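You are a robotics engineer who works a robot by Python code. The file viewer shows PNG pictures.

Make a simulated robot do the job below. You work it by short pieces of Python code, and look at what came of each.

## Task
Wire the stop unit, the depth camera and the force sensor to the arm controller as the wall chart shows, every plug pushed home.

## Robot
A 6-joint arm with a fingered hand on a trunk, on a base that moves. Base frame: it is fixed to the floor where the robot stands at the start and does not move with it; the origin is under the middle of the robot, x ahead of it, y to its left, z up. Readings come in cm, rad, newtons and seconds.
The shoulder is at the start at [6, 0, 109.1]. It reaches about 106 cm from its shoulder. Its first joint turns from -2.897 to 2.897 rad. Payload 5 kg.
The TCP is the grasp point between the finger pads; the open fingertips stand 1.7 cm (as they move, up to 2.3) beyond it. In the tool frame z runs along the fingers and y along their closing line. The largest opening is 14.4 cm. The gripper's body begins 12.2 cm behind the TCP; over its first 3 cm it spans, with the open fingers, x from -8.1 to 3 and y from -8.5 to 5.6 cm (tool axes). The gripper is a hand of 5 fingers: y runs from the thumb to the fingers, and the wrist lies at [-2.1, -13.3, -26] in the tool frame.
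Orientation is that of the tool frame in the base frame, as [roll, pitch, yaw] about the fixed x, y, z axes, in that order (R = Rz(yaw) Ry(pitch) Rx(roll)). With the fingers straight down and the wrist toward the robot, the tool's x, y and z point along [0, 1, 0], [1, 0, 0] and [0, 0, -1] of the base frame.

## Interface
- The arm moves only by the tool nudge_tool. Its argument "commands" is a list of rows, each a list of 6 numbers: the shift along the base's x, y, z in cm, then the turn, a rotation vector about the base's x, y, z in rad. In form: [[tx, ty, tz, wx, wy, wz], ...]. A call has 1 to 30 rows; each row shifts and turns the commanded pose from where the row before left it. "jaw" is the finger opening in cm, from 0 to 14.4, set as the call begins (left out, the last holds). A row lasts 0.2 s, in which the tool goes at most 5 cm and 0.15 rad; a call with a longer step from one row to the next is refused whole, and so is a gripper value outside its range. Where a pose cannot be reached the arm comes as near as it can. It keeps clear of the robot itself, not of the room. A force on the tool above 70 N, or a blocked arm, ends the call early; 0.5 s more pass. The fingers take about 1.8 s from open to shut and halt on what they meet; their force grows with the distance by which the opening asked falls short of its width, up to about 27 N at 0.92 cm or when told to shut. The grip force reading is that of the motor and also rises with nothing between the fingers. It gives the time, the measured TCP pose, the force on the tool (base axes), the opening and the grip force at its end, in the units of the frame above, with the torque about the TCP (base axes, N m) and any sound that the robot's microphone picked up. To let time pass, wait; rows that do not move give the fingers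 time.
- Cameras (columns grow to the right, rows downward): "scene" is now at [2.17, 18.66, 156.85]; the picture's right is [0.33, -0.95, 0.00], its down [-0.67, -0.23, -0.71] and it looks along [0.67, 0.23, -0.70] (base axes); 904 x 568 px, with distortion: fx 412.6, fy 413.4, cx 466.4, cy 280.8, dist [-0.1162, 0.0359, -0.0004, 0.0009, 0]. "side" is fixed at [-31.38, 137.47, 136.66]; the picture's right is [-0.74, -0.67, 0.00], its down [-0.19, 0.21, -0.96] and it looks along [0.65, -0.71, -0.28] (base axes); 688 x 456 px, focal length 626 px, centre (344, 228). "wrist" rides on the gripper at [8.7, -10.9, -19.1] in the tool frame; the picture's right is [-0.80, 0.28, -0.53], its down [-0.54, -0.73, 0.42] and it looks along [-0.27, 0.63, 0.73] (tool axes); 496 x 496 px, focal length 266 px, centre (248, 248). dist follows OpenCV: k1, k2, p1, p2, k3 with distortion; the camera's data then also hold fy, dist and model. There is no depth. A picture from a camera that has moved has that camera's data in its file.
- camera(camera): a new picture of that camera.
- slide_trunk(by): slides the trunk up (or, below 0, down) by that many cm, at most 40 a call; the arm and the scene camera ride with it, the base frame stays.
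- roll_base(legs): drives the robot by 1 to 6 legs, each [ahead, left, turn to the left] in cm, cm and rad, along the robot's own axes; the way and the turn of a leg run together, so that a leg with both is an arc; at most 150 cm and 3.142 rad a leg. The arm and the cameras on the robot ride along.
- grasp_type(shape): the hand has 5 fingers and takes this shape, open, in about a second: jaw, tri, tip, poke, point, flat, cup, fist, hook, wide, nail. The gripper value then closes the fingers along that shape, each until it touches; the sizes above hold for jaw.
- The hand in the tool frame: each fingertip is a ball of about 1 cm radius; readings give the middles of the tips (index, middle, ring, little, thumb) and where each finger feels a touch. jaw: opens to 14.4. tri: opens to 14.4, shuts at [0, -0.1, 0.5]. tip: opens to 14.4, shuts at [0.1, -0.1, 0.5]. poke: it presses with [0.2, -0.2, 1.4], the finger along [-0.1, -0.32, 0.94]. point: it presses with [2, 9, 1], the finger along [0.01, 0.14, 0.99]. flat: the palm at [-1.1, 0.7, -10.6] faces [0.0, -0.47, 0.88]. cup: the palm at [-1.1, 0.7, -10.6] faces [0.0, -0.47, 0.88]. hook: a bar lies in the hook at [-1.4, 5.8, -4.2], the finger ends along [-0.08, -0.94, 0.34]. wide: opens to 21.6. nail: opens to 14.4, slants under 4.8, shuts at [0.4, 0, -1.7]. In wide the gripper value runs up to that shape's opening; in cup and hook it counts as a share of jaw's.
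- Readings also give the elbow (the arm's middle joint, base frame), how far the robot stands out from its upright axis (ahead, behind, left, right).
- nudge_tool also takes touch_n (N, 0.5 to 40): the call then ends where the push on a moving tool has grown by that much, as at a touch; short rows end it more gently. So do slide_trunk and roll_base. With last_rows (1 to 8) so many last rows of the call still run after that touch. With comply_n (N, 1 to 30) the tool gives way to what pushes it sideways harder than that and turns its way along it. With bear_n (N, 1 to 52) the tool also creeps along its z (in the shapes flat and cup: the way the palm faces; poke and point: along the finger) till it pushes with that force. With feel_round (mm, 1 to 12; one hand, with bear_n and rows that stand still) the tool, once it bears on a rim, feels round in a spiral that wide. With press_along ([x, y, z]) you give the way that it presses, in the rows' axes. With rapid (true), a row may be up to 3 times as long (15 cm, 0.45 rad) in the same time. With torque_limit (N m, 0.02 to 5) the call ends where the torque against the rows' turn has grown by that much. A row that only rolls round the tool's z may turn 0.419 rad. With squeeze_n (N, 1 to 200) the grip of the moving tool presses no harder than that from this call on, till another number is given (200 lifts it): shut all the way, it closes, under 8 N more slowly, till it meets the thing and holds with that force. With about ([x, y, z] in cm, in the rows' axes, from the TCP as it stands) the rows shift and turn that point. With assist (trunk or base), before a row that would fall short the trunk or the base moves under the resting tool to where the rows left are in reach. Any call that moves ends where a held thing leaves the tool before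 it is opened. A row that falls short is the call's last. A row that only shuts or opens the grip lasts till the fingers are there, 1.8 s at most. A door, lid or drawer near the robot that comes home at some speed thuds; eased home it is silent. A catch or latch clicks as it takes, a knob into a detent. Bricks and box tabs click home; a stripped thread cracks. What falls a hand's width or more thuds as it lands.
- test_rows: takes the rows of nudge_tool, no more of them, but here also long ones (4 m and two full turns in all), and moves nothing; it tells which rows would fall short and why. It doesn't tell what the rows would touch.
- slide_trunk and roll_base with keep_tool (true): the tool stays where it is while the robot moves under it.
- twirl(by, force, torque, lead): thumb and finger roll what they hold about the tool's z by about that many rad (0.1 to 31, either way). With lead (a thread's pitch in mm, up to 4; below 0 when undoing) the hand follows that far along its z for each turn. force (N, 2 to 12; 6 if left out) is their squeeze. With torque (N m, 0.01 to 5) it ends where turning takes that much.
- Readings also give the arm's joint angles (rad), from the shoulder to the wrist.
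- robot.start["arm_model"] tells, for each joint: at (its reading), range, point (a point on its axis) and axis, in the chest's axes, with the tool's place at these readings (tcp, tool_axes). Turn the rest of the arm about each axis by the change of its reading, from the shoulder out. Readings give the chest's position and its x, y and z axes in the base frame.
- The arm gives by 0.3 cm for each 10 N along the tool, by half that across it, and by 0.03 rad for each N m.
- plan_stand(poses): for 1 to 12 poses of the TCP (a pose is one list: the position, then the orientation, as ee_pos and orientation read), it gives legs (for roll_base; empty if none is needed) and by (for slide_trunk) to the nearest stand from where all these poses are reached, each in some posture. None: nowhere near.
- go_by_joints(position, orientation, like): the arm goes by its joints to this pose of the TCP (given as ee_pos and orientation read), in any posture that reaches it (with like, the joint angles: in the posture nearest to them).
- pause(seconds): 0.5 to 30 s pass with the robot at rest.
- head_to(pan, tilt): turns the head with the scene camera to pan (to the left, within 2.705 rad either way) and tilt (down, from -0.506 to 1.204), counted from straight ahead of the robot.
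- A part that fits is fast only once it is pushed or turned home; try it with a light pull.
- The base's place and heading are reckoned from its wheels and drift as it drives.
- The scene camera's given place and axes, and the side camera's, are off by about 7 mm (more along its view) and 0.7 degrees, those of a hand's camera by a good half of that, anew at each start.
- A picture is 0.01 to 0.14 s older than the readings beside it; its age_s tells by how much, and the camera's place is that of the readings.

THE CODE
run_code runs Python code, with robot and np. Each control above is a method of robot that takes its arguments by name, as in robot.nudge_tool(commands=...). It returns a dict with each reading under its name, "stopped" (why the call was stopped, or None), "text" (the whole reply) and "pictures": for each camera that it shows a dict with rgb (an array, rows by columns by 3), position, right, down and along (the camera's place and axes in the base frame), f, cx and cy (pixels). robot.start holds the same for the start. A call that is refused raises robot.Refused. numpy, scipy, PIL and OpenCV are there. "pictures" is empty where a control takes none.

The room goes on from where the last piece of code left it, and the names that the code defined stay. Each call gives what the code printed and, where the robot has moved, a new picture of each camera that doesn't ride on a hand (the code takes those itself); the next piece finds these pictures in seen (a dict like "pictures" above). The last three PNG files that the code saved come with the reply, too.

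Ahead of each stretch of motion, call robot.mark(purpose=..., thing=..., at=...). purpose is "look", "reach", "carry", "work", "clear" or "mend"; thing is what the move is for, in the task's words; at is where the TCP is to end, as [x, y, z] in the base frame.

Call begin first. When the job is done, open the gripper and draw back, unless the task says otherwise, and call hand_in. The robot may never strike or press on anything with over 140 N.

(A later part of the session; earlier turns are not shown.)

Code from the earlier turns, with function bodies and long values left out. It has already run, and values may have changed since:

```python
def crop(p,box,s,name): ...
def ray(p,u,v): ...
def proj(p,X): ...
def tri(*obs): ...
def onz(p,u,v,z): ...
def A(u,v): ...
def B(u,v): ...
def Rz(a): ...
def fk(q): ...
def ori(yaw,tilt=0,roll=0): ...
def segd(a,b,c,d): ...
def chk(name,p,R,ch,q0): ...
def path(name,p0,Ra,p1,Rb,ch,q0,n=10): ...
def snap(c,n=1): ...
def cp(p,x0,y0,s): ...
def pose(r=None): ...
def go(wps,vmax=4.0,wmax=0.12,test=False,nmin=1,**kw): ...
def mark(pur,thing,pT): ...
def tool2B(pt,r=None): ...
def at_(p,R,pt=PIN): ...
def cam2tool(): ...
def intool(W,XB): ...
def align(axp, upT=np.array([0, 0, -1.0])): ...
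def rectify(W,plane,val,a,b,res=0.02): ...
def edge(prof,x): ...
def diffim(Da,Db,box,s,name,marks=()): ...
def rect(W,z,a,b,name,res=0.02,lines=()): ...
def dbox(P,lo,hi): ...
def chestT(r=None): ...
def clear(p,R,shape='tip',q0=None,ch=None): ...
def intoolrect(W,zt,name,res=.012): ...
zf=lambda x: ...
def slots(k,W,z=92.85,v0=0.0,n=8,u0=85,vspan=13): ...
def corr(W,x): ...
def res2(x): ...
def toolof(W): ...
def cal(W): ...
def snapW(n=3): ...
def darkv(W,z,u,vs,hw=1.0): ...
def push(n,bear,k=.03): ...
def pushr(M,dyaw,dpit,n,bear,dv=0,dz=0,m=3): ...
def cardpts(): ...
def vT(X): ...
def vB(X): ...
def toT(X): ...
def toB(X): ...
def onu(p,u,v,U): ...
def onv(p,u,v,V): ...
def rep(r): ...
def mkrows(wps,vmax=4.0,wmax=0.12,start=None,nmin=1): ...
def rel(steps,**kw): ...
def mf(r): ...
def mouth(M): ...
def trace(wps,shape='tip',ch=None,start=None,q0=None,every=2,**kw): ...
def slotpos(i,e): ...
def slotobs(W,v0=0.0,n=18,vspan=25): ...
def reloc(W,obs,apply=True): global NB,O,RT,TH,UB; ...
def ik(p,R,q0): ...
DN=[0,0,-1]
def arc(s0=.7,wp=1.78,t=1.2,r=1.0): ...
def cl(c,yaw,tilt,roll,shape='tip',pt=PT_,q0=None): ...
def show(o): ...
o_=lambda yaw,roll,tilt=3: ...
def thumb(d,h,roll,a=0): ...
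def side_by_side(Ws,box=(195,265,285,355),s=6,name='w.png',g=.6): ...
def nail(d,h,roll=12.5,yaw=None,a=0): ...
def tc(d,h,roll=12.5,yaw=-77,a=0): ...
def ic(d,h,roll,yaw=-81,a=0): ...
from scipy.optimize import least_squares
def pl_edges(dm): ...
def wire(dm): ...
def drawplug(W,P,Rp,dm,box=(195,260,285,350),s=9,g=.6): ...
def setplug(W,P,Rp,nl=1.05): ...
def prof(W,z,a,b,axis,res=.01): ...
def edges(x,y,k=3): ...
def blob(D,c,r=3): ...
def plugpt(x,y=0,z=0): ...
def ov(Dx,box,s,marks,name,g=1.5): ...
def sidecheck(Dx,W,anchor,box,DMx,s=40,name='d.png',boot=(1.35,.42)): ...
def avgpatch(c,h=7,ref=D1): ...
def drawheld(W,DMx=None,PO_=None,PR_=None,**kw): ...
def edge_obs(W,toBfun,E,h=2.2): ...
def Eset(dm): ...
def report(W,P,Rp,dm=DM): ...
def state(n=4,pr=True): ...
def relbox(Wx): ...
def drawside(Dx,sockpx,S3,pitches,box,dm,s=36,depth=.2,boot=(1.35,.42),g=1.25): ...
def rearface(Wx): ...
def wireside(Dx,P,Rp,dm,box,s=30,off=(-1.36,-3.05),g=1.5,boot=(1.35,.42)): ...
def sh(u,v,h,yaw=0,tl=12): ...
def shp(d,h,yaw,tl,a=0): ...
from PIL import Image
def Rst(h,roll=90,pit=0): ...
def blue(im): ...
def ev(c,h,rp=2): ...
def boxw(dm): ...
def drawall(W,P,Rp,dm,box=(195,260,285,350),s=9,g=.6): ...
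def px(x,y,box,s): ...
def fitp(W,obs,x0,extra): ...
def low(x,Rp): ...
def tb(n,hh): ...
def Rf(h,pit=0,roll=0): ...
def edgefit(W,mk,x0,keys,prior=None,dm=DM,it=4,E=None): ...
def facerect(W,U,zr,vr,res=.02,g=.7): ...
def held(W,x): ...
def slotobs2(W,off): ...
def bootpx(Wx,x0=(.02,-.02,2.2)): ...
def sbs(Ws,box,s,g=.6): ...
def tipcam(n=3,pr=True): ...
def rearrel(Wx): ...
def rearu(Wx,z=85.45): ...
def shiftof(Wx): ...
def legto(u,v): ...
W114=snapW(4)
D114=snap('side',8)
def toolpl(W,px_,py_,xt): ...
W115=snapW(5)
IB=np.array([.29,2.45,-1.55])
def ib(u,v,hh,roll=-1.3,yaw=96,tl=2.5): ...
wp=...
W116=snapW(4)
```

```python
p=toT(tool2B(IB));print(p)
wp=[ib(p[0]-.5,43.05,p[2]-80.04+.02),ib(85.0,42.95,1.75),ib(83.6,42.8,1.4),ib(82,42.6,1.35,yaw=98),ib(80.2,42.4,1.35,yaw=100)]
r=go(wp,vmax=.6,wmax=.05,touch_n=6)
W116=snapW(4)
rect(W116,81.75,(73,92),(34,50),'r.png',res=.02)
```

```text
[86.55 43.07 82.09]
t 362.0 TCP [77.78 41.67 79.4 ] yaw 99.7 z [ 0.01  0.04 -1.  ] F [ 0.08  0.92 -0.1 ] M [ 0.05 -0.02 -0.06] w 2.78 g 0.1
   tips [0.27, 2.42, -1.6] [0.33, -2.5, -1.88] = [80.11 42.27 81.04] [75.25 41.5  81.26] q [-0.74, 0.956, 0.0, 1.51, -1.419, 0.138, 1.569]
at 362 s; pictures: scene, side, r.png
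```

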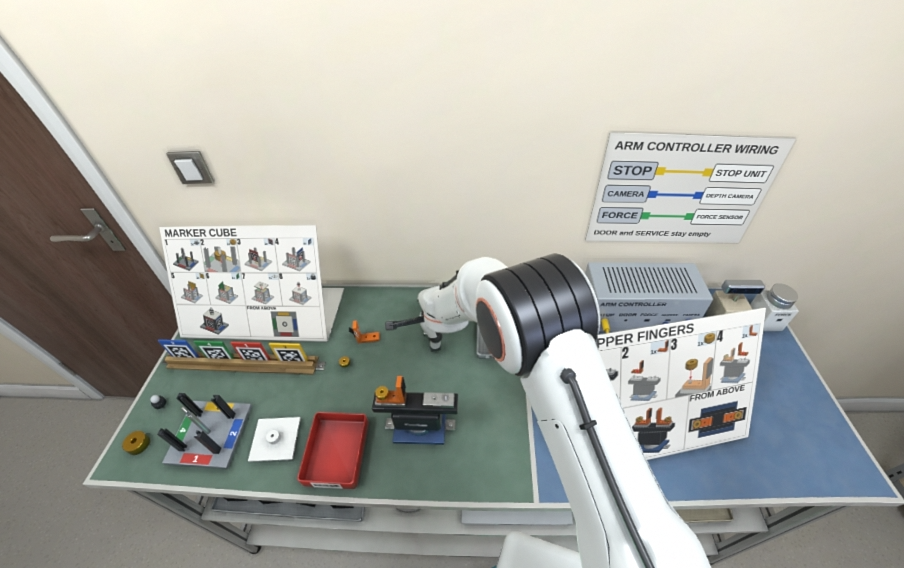

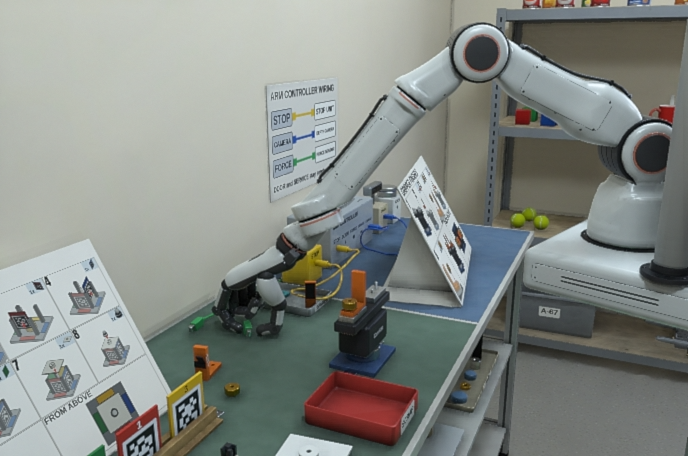

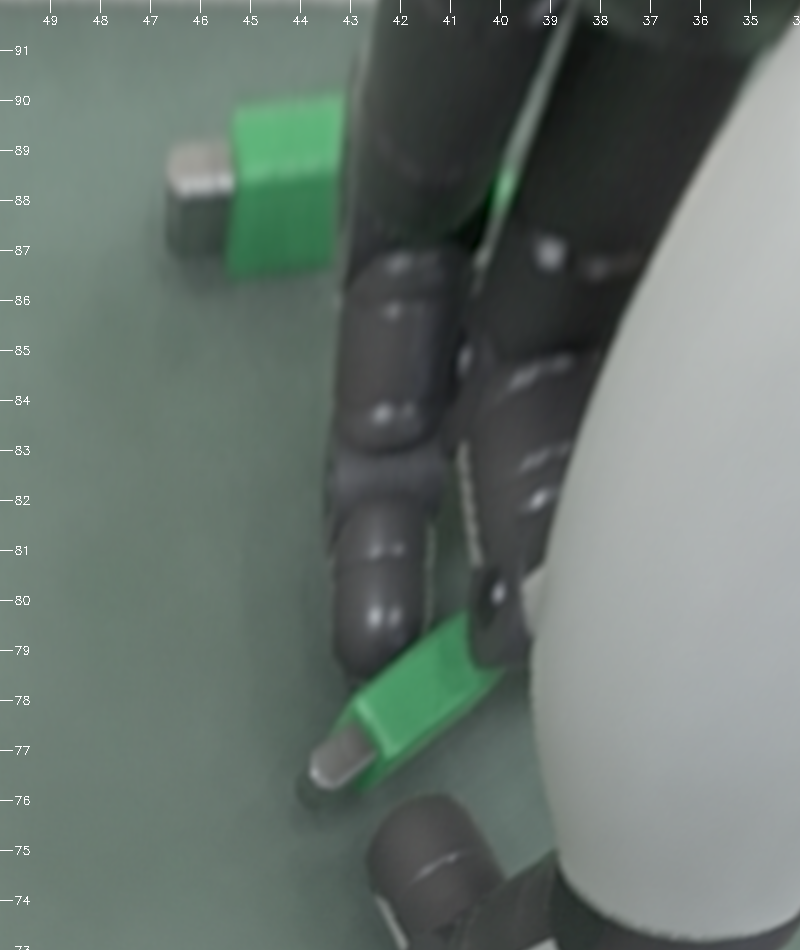

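```python
h=96;a_=np.array([np.cos(np.radians(h)),np.sin(np.radians(h)),0]);n_=np.array([a_[1],-a_[0],0])   # toward the wall
PV=np.array([89.15,43.8,80.04])-.65*n_
def ip(n,hh,roll,a=0): return at_(PV+n*n_+a*a_+[0,0,hh],o_(96,roll,2.5),IB)
wp=[ib(80.9,42.5,2.6,yaw=99),ib(84.5,43,4.3,roll=-3,yaw=97),ip(1.2,4.1,-6),ip(2.35,3.2,-7),ip(2.45,2.05,-7)]
q=trace(wp,'nail',vmax=2,every=1)
wp2=[ip(2.15,2.03,-7),ip(1.5,2.38,-6),ip(.8,2.55,-4.5),ip(.1,2.6,-3),ip(-.4,2.58,-2)]
```

```text
0 [78.  41.8 80.1] [-0.74  0.95  0.    1.5  -1.31  0.15  1.46] err 0.0 card 14.9 26 box 18.9 5 wall 10.4
1 [78.8 42.  81.3] [-0.75  0.94  0.    1.48 -1.21  0.16  1.36] err 0.0 card 15.5 26 box 19.3 5 wall 9.6
2 [80.5 42.2 82.3] [-0.74  0.95  0.    1.43 -1.1   0.19  1.24] err 0.0 card 16.1 26 box 19.7 11 wall 8.0
3 [82.3 42.5 82.7] [-0.74  0.98  0.    1.36 -1.03  0.22  1.16] err 0.0 card 16.5 27 box 20.0 11 wall 6.2
4 [84.2 42.9 82.6] [-0.74  1.03  0.    1.29 -0.99  0.23  1.12] err 0.0 card 16.6 28 box 20.4 11 wall 4.4
5 [86.1 43.2 82.5] [-0.73  1.07  0.    1.21 -0.96  0.25  1.07] err 0.0 card 16.6 29 box 20.7 7 wall 2.6
6 [87.9 43.4 82.2] [-0.73  1.12  0.    1.14 -0.94  0.26  1.04] err 0.0 card 16.3 30 box 20.8 5 wall 1.0
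7 [88.7 43.5 81. ] [-0.73  1.16  0.    1.09 -0.98  0.25  1.09] err 0.0 card 15.7 31 box 20.5 5 wall 0.2
8 [88.7 43.5 80.2] [-0.73  1.18  0.    1.08 -1.    0.25  1.11] err 0.0 card 15.4 31 box 20.3 5 wall 0.2
at 362 s; pictures: none, as the robot has not moved
```

```python
mark('work','tip the rear green plug onto its wide face',wp2[-1][0])
r=go(wp[:3],vmax=2,wmax=.08)
r=go([ip(2.25,3.2,-7),ip(2.38,2.05,-7)],vmax=.6,wmax=.05,touch_n=3.5)
p=toT(tool2B(IB))-PV;print('index n,a,h',p@n_,p@a_,p[2])
W117=snapW(4)
rect(W117,81.75,(82,96),(36,50),'r.png',res=.016)
```

```text
t 364.2 TCP [87.35 43.49 82.18] yaw 96.6 z [ 0.1   0.06 -0.99] F [-0.3   1.04 -0.8 ] M [ 0.02  0.02 -0.02] w 2.78 g 0.1
   tips [0.27, 2.42, -1.6] [0.33, -2.5, -1.88] = [89.56 43.93 84.03] [84.66 43.44 83.8 ] q [-0.728, 1.1, 0.0, 1.169, -0.946, 0.241, 1.058]
t 365.9 TCP [88.81 43.45 80.35] yaw 96.0 z [ 0.11  0.06 -0.99] F [ 0.48 -0.15  0.6 ] M [ 0.01 -0.01 -0.02] w 2.78 g 0.2
   tips [0.27, 2.42, -1.6] [0.33, -2.5, -1.88] = [90.99 43.87 82.24] [86.09 43.43 81.93] q [-0.724, 1.169, 0.0, 1.093, -0.998, 0.244, 1.11]
index n,a,h 2.5198529077972642 -0.09758076229814168 2.15200634798218
at 366 s; pictures: scene, side, r.png
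```

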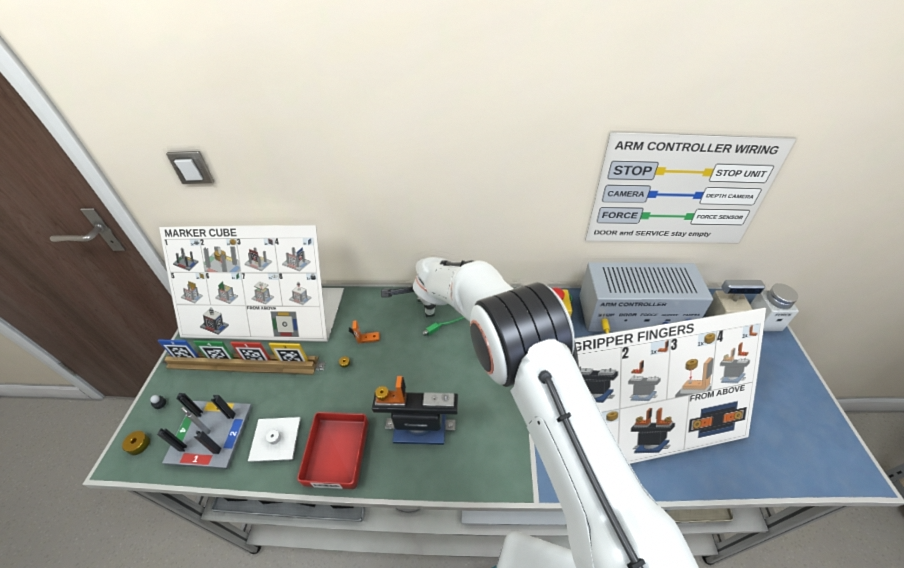

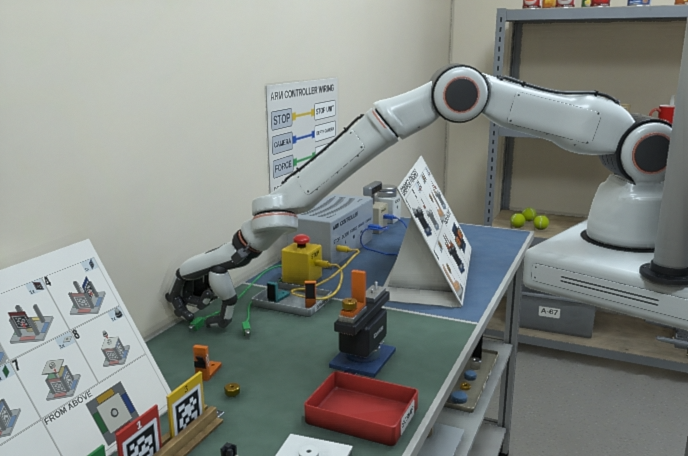

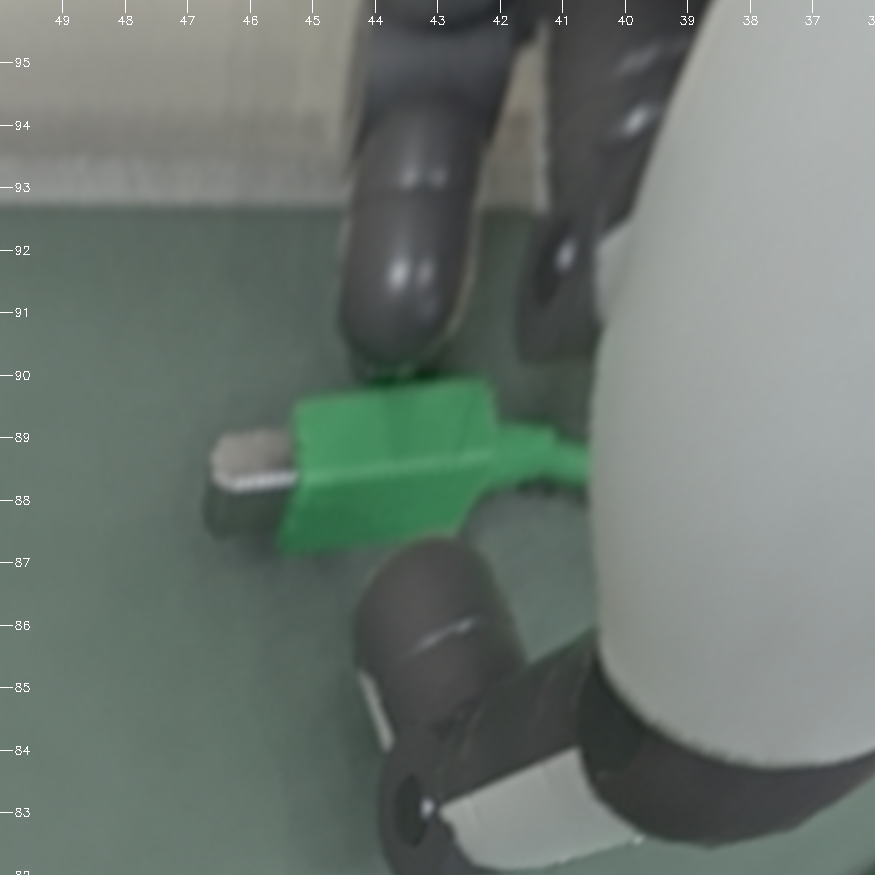

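```python
r=go(wp2,vmax=.35,wmax=.05,touch_n=5)
p=toT(tool2B(IB))-PV;print('index n,a,h',p@n_,p@a_,p[2])
W118=snapW(4)
rect(W118,81.35,(80,94),(36,50),'r.png',res=.016)
```

```text
t 368.8 TCP [85.64 43.24 80.97] yaw 96.2 z [ 0.03  0.05 -1.  ] F [-1.35 -0.62 -0.4 ] M [-0.02  0.02  0.  ] w 2.78 g 0.1
   tips [0.27, 2.42, -1.6] [0.33, -2.5, -1.88] = [87.97 43.69 82.67] [83.07 43.22 82.77] q [-0.73, 1.105, 0.0, 1.168, -0.726, 0.29, 0.824]
index n,a,h -0.5025016118056205 0.03527700487601188 2.5771556175783843
at 369 s; pictures: scene, side, r.png
```

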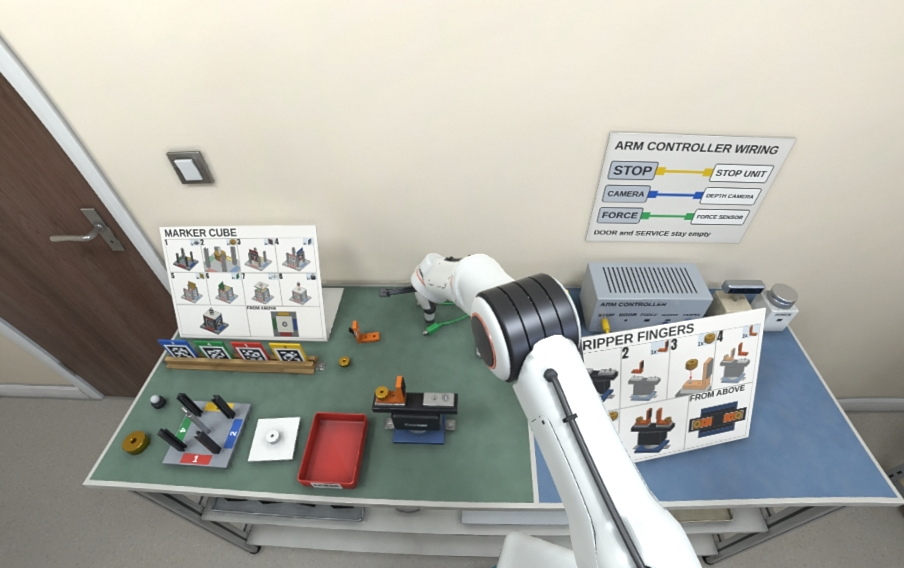

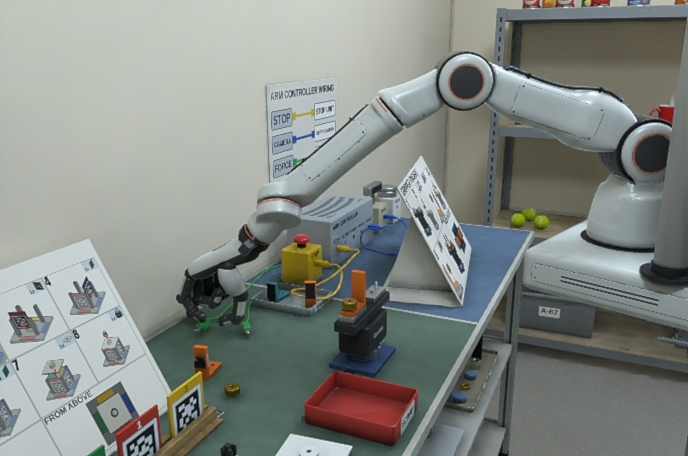

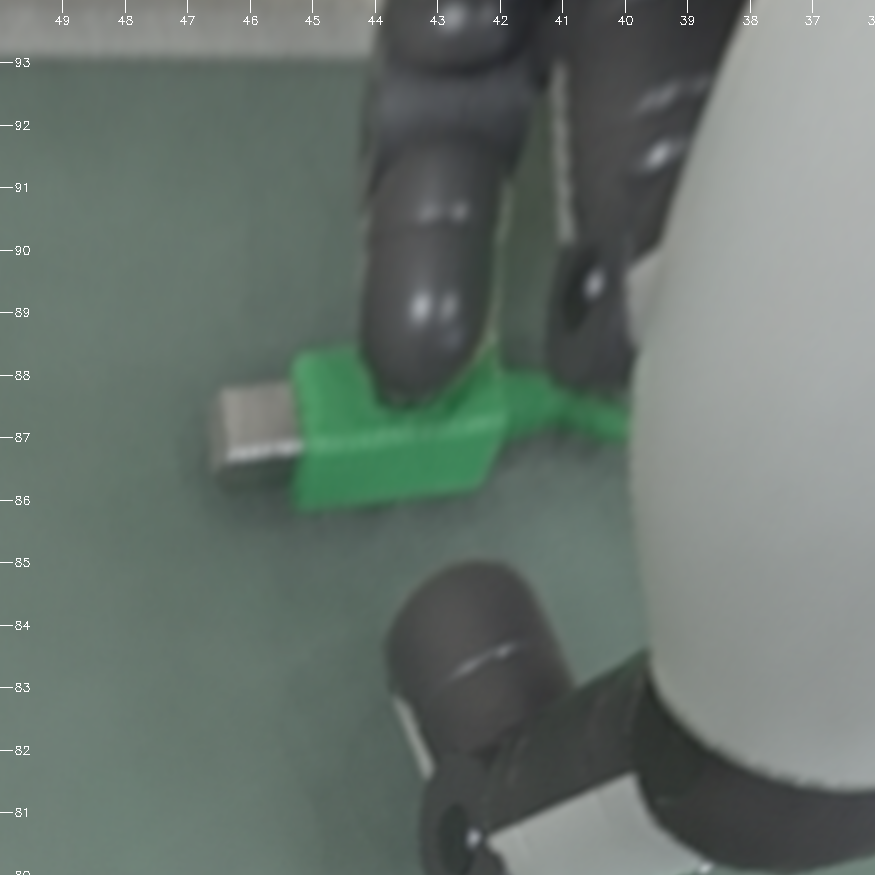

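```python
crop({'rgb':(255*(W118['rgb']/255.)**.7).astype('uint8')},(205,255,295,335),11,'w.png')
crop({'rgb':(255*(W117['rgb']/255.)**.7).astype('uint8')},(205,255,295,335),11,'r.png')
D118=snap('side',8);crop(D118,(180,295,260,345),13,'d.png')
```

```text
at 369 s; pictures: w.png, r.png, d.png
```

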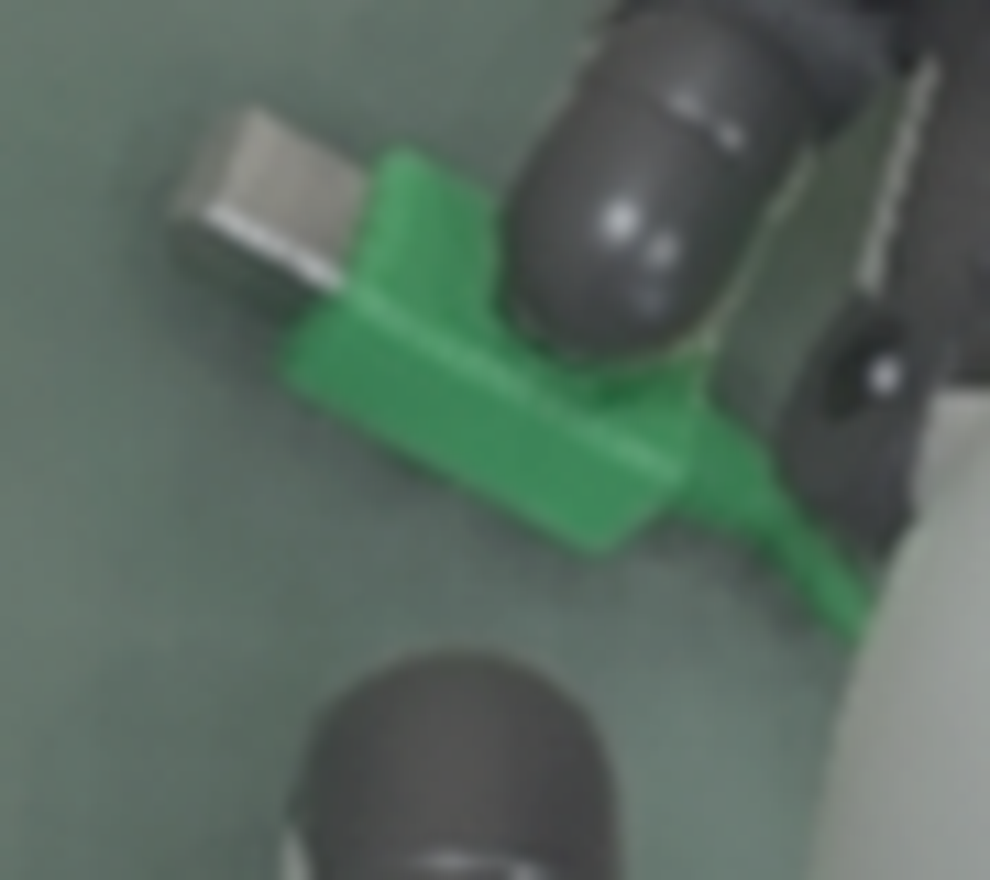

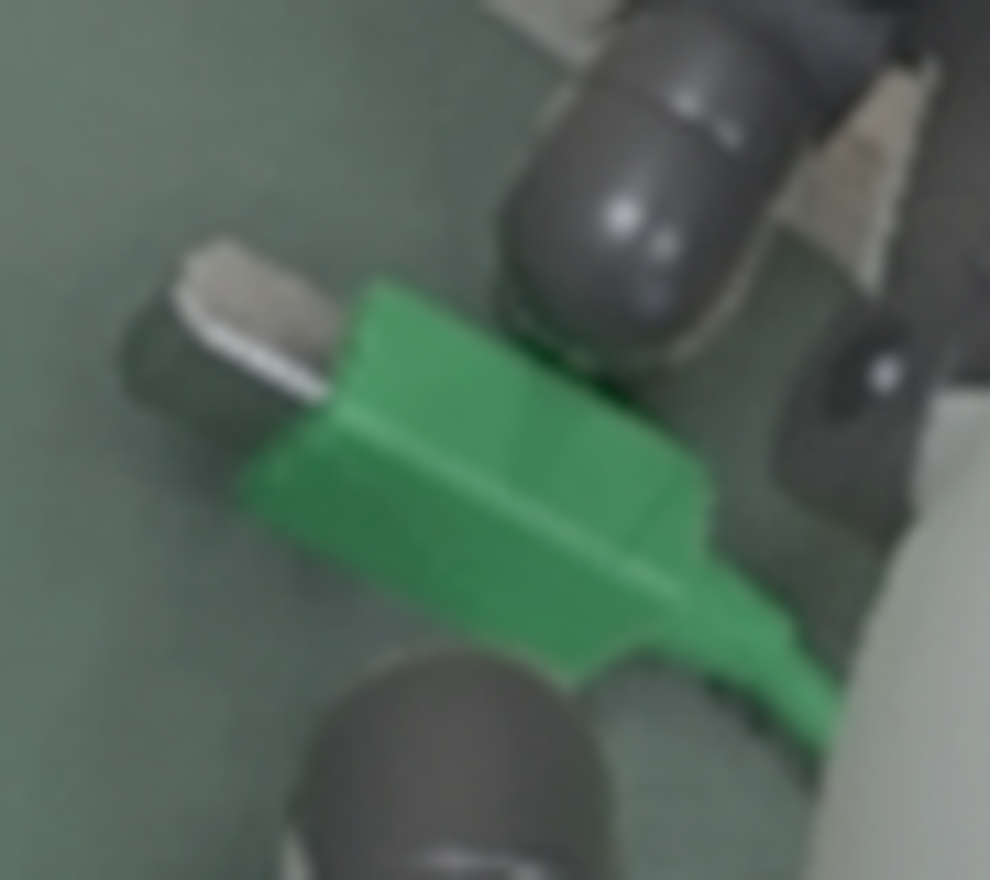

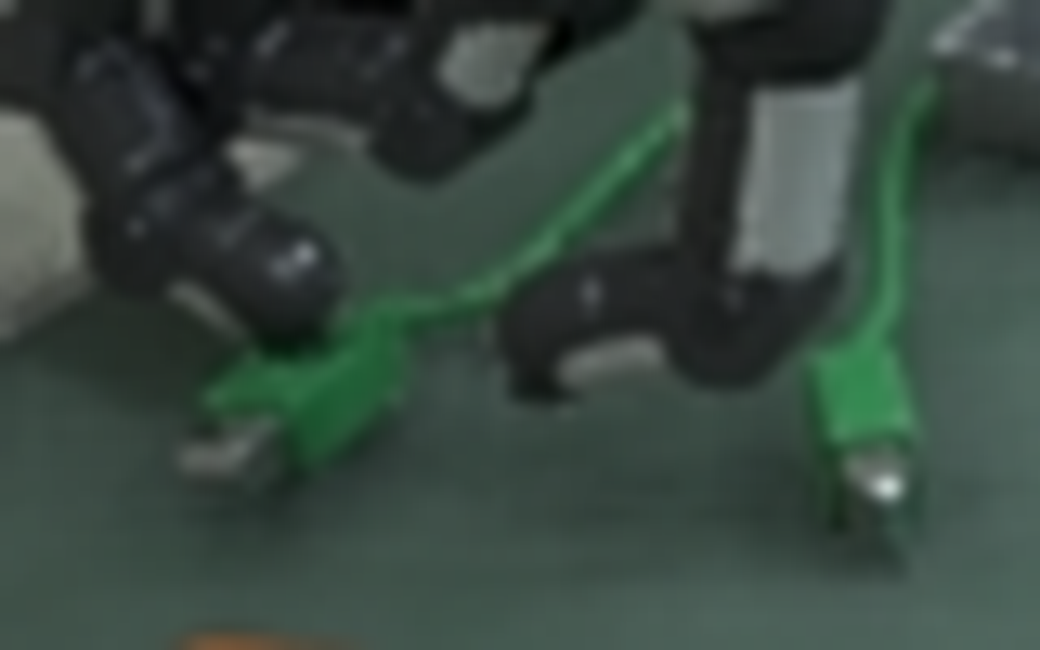

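```python
bx=(205,255,295,335)
# standing (W117): corners  top-far-front, top-near-front, bottom-near-front, top-far-rear, top-near-rear, bottom-near-rear
o117=[(378,275),(325,402),(232,490),(716,472),(698,603),(570,693)]
o118=[(398,140),(340,287),(277,368),(718,340),(688,478),(598,556)]
def cor(L,w,t): return np.array([[0,-w/2,t/2],[0,w/2,t/2],[0,w/2,-t/2],[-L,-w/2,t/2],[-L,w/2,t/2],[-L,w/2,-t/2]])
def f(x):
    L,w,t=x[:3];P1=np.array([x[3],x[4],80.04+w/2]);R1=Rf(x[5]);e1=proj(W117,toB(cor(L,t,w)@R1.T+P1))-np.array([px(*o,bx,11) for o in o117])
    R2=Rf(x[8],0,x[9]);ro=np.radians(abs(x[9]));P2=np.array([x[6],x[7],80.04+t/2*np.cos(ro)+w/2*np.sin(ro)])
    e2=proj(W118,toB(cor(L,w,t)@R2.T+P2))-np.array([px(*o,bx,11) for o in o118]);return np.r_[e1.ravel(),e2.ravel()]
s=least_squares(f,[3.2,1.75,1.3,89,45.3,96,87.5,45.2,96,8]);x=s.x;print(x,s.fun.round(1))
DG=(x[0],x[1],x[2],1.25,1.25,.95);ro=np.radians(abs(x[9]));P=np.array([x[6],x[7],80.04+x[2]/2*np.cos(ro)+x[1]/2*np.sin(ro)]);Rp=Rf(x[8],0,x[9])
Image.fromarray(drawall(W118,P,Rp,DG,box=bx,s=11)).save('w.png')
I=toT(tool2B(IB));print('index in plug',Rp.T@(I-P),'pivot',P+Rp@[-1.7,-DG[1]/2,-DG[2]/2],PV)
```

```text
[ 3.23  1.62  1.25 89.05 45.22 95.93 87.5  45.18 96.16  7.63] [-0.4 -0.3  0.7 -0.1 -0.4  0.3  0.2  0.2 -0.5  0.5  0.4 -0.6 -0.2  0.2  1.  -0.  -0.6 -0.4 -0.4 -0.4 -0.   0.7  0.1 -0.2]
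index in plug [-1.51 -0.09  1.88] pivot [88.4  43.57 80.04] [88.5  43.73 80.04]
at 369 s; pictures: w.png
```

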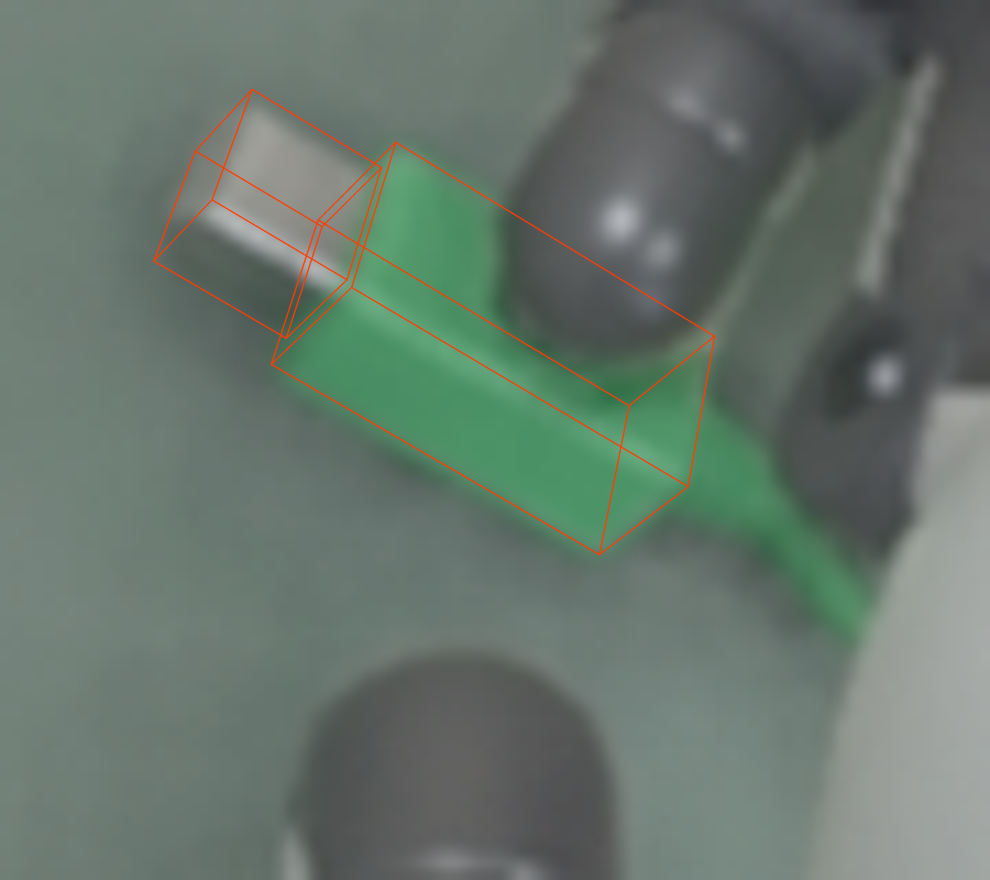

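```python
mark('reach','rear green plug for the controller FORCE socket',np.array([87,42.8,79.4]))
d=n_*1.32-a_*.6
r=rel([[0,0,-.12]]*2+[list(d/12)]*12+[[0,0,0]]*4,bear_n=3,press_along=DN)
p=toT(tool2B(IB))-[88.4,43.57,80.04];print('index n,a,h',p@n_,p@a_,p[2])
W119=snapW(4);D119=snap('side',8)
crop({'rgb':(255*(W119['rgb']/255.)**.7).astype('uint8')},(205,255,295,335),11,'w.png');crop(D119,(180,295,260,345),13,'d.png')
```

```text
t 372.6 TCP [87.16 42.78 80.74] yaw 96.3 z [ 0.03  0.05 -1.  ] F [ 1.56 -0.39  3.4 ] M [ 0.05 -0.09 -0.02] w 2.79 g 0.0
   tips [0.27, 2.42, -1.6] [0.33, -2.5, -1.88] = [89.48 43.23 82.45] [84.57 42.75 82.53] q [-0.714, 1.143, 0.0, 1.101, -0.646, 0.304, 0.724]
   > touch: [[0.8, 1.85, -0.69], -, -, -, -]
index n,a,h 1.0660017614332173 -0.4299303660642979 2.3573563326156233
at 373 s; pictures: scene, side, w.png, d.png
```

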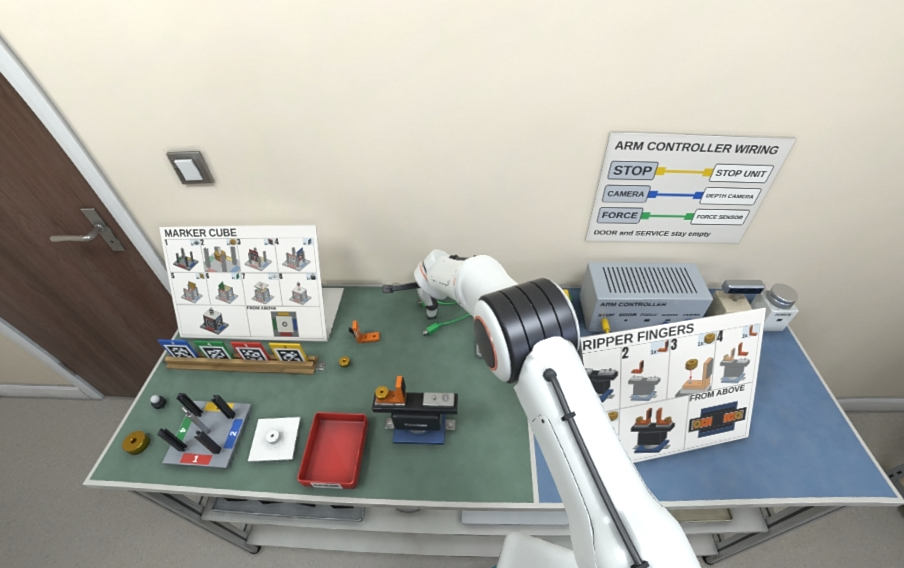

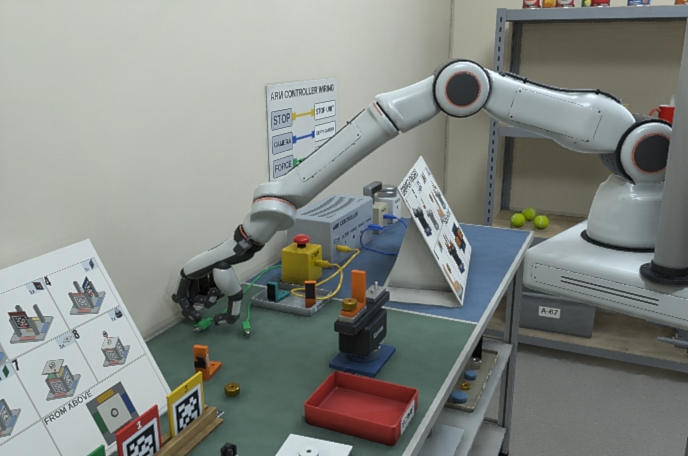

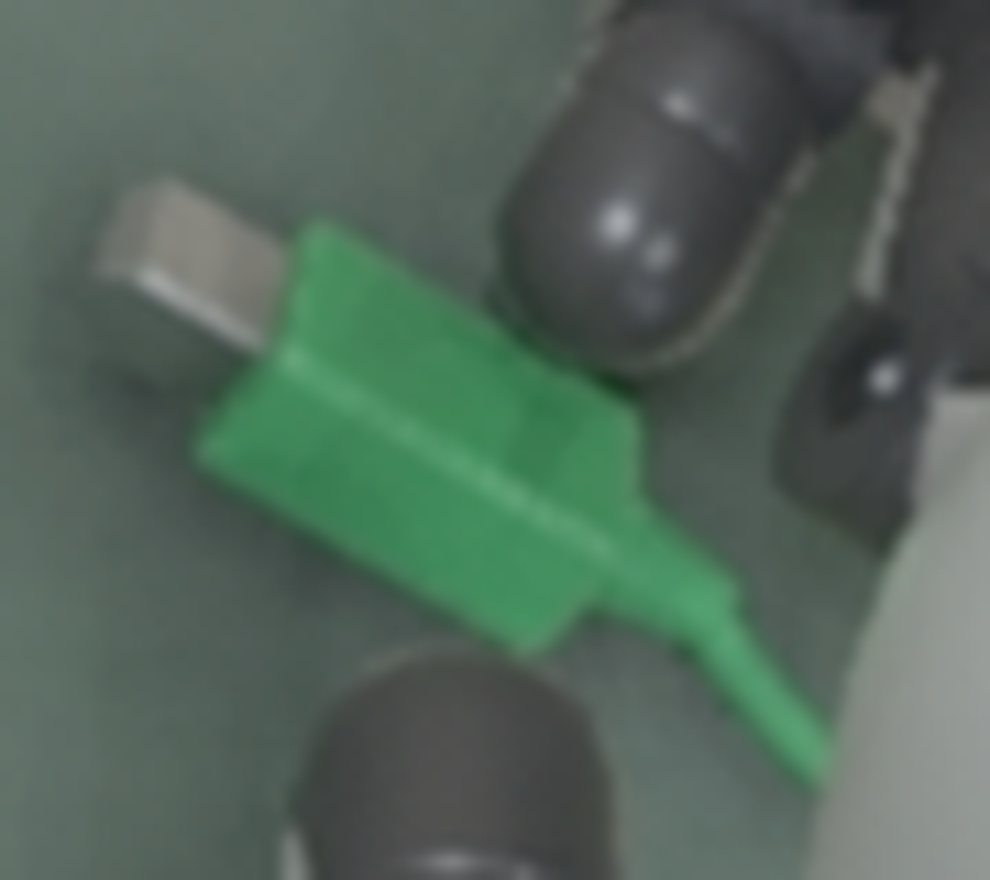

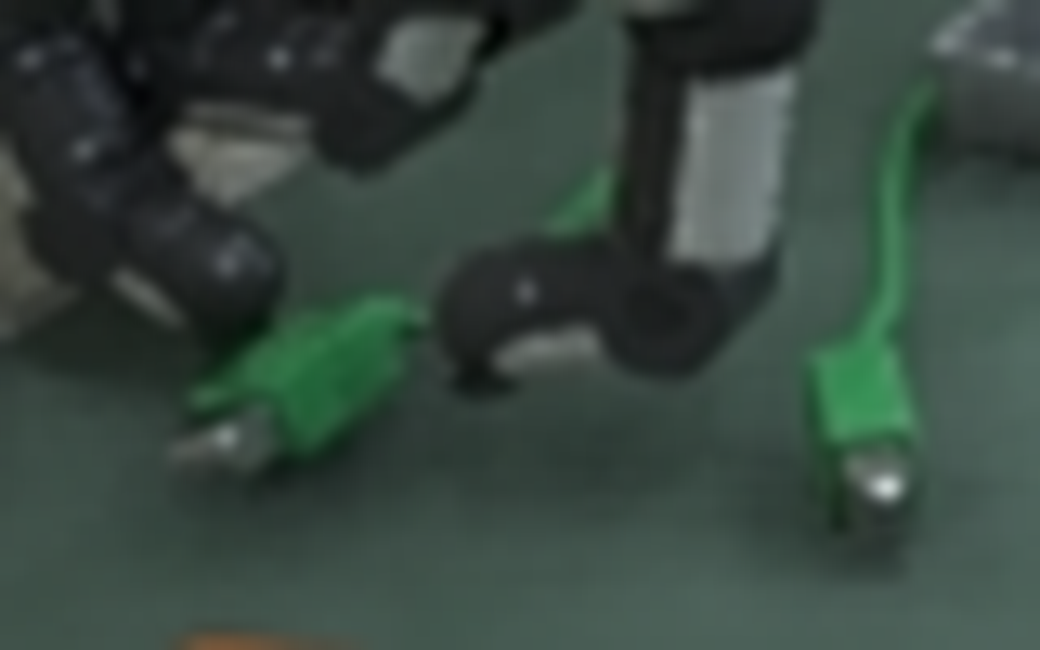

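```python
def fitlean(W,o,x0,idx=range(6),dm=None):
    dm=dm or DG;idx=list(idx)
    def mk(x):
        ro=np.radians(abs(x[3]));return np.array([x[0],x[1],80.04+dm[2]/2*np.cos(ro)+dm[1]/2*np.sin(ro)]),Rf(x[2],0,x[3])
    def f(x):
        P,Rp=mk(x);return (proj(W,toB(cor(*dm[:3])[idx]@Rp.T+P))-np.array([px(*q,bx,11) for q in o])).ravel()
    s=least_squares(f,x0);print(s.x,s.fun.round(1));return mk(s.x)
P,Rp=fitlean(W119,[(318,215),(272,350),(190,455),(645,408),(628,560),(535,660)],[87.8,45.2,96,22])
Image.fromarray(drawall(W119,P,Rp,DG,box=bx,s=11)).save('w.png')
I=toT(tool2B(IB));C=toT(tool2B([.8,1.85,-.69]));print('index in plug',Rp.T@(I-P),'touch',Rp.T@(C-P),'pivot',P+Rp@[-1.7,-DG[1]/2,-DG[2]/2])
crop({'rgb':(255*(D119['rgb']/255.)**.6).astype('uint8')},(186,308,232,338),22,'d.png')
```

```text
[87.75 45.13 95.67 15.91] [-0.7  0.   0.2  0.3 -0.2 -0.5  0.1  0.8  0.3  0.2  0.2 -0.9]
index in plug [-2.04 -1.08  1.9 ] touch [-1.5  -0.76  0.92] pivot [88.52 43.5  80.04]
at 373 s; pictures: w.png, d.png
```

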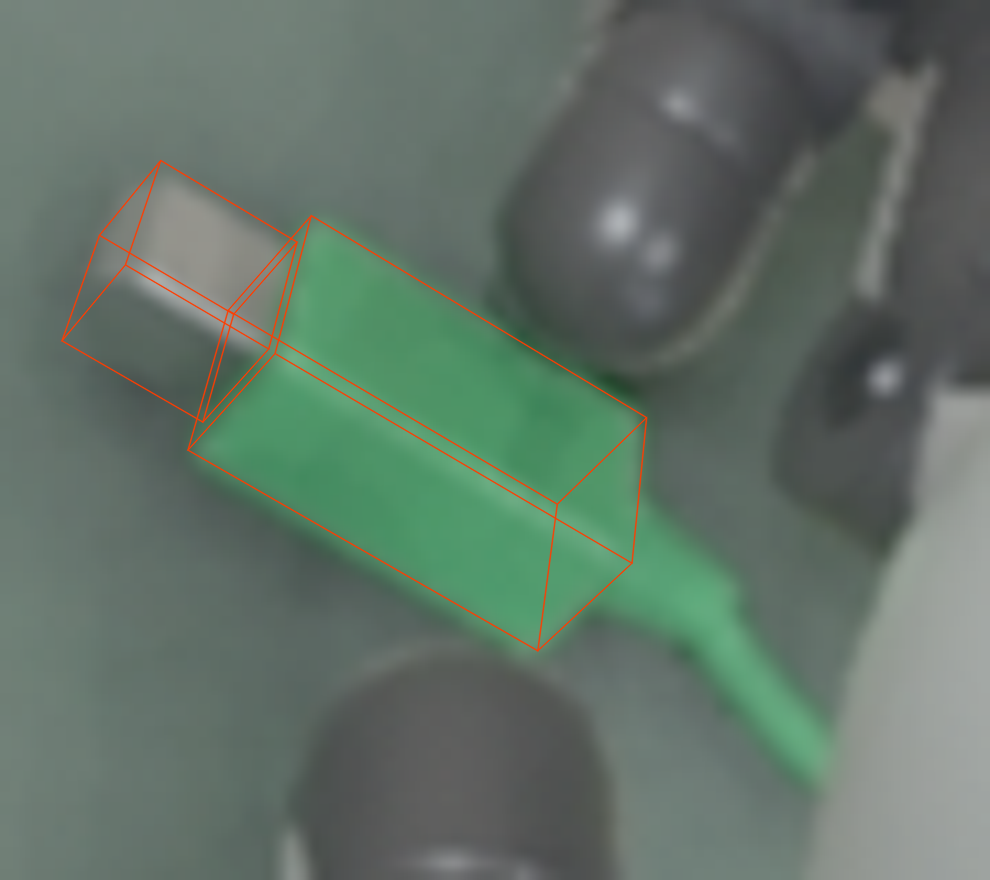

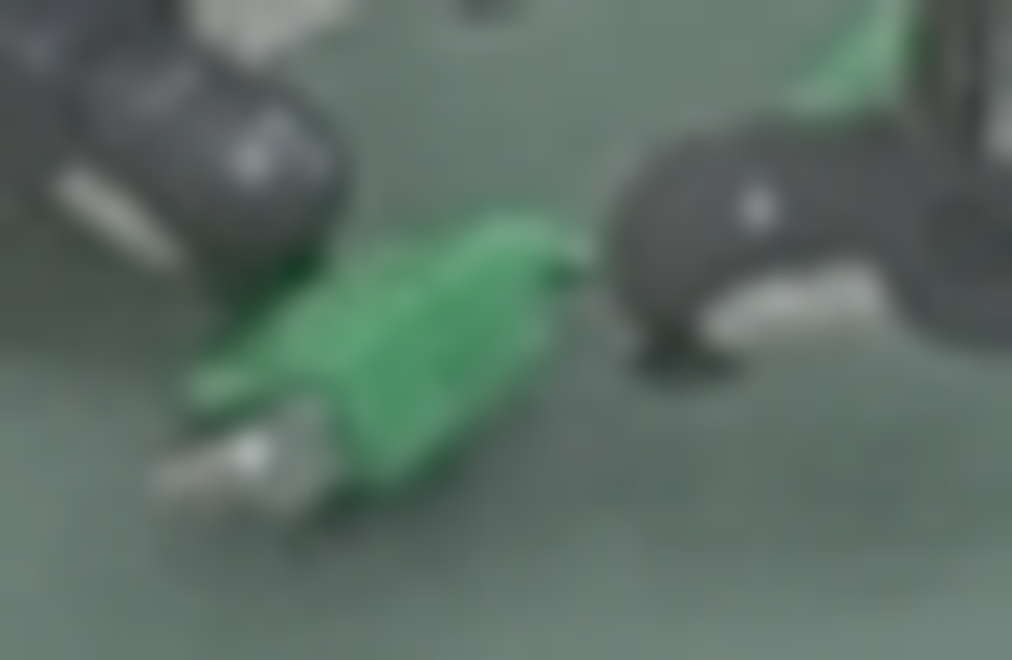

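```python
r=rel([list(-a_*.04+[0,0,-.1])]*3+[[0,0,0]]*3,bear_n=8,press_along=DN)
p=toT(tool2B(IB))-[88.52,43.5,80.04];print('index n,a,h',p@n_,p@a_,p[2])
W120=snapW(4);D120=snap('side',8)
crop({'rgb':(255*(W120['rgb']/255.)**.7).astype('uint8')},(205,255,295,335),11,'w.png');crop({'rgb':(255*(D120['rgb']/255.)**.6).astype('uint8')},(186,308,232,338),22,'d.png')
```

```text
t 374.3 TCP [87.24 42.78 80.53] yaw 96.5 z [ 0.04  0.05 -1.  ] F [5.5  2.77 7.7 ] M [ 0.02 -0.08  0.03] w 2.89 g 0.1
   tips [0.32, 2.5, -1.49] [0.33, -2.5, -1.88] = [89.62 43.29 82.15] [84.64 42.73 82.3 ] q [-0.714, 1.148, 0.0, 1.098, -0.66, 0.293, 0.74]
   > touch: [[0.17, 2.0, -0.54], -, -, -, -]
index n,a,h 1.0227928377652522 -0.3528378023040613 2.1640053366875946
at 376 s; pictures: scene, side, w.png, d.png
```

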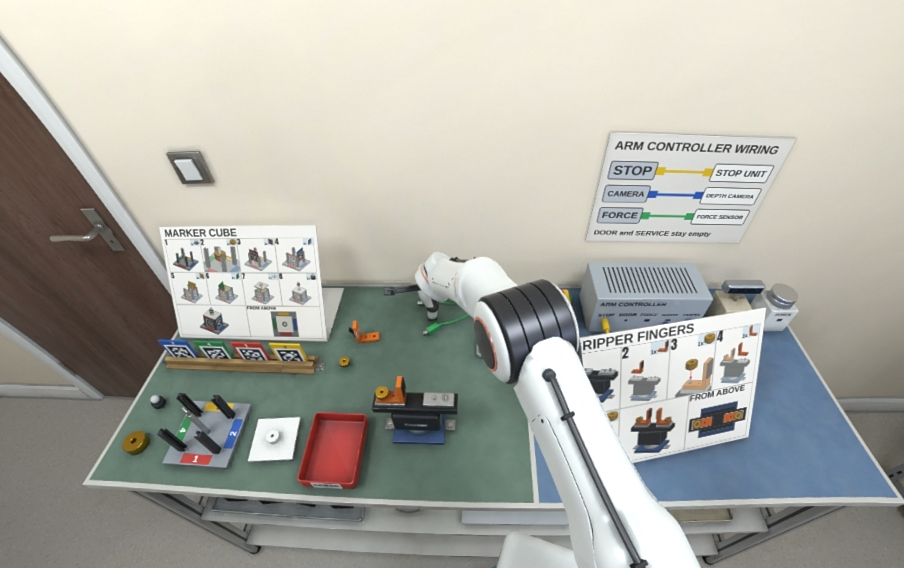

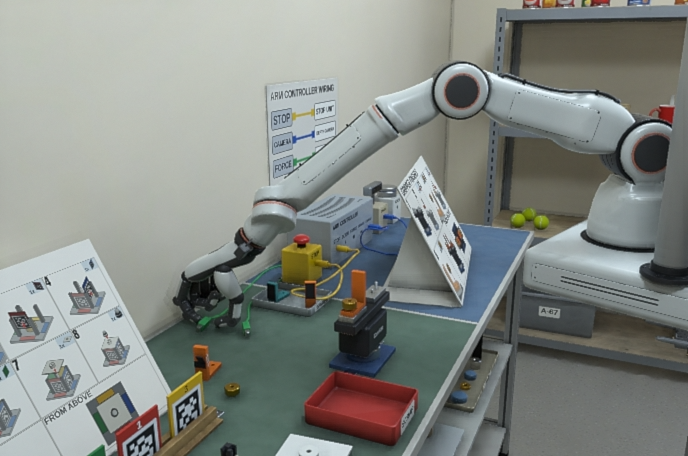

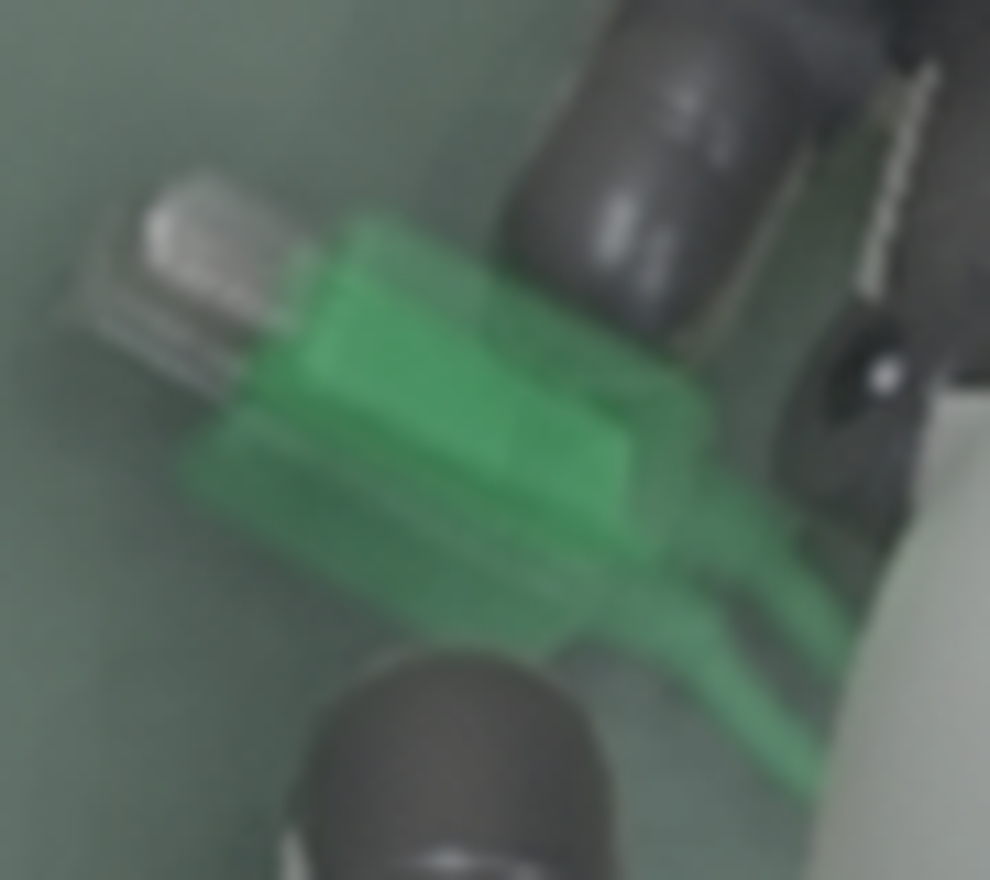

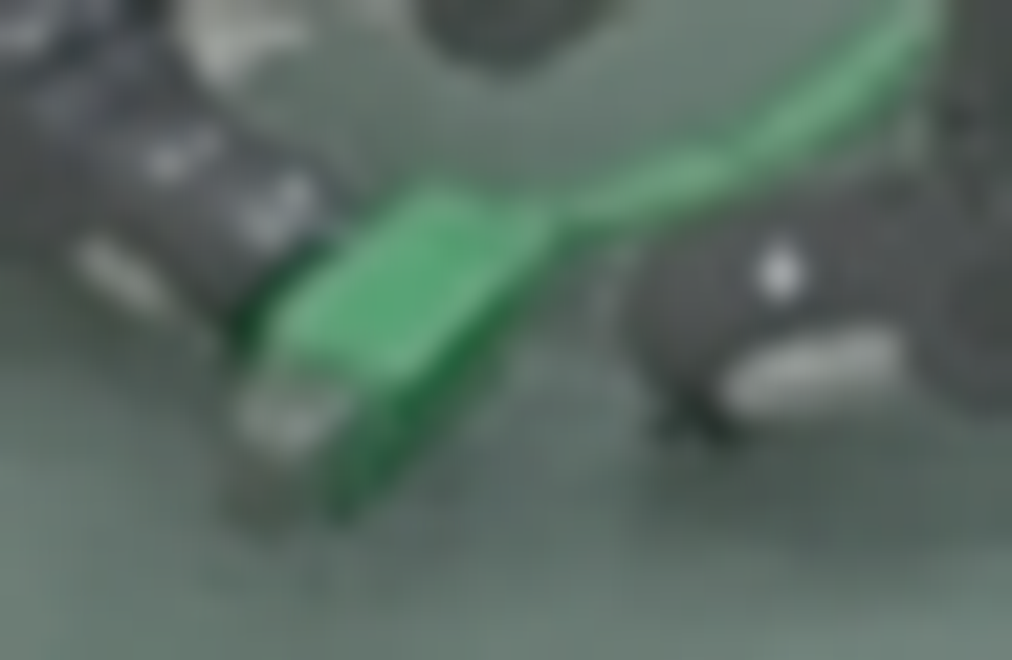

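```python
W121=snapW(4);D121=snap('side',8)
t,Rb=toolof(W121);print('TCP',toT(t),'index',toT(t+Rb@IB))
crop({'rgb':(255*(W121['rgb']/255.)**.7).astype('uint8')},(205,255,295,335),11,'w.png');crop({'rgb':(255*(D121['rgb']/255.)**.6).astype('uint8')},(186,308,232,338),22,'d.png')
```

```text
TCP [86.96 42.45 79.96] index [89.32 42.92 81.6 ]
at 376 s; pictures: w.png, d.png
```

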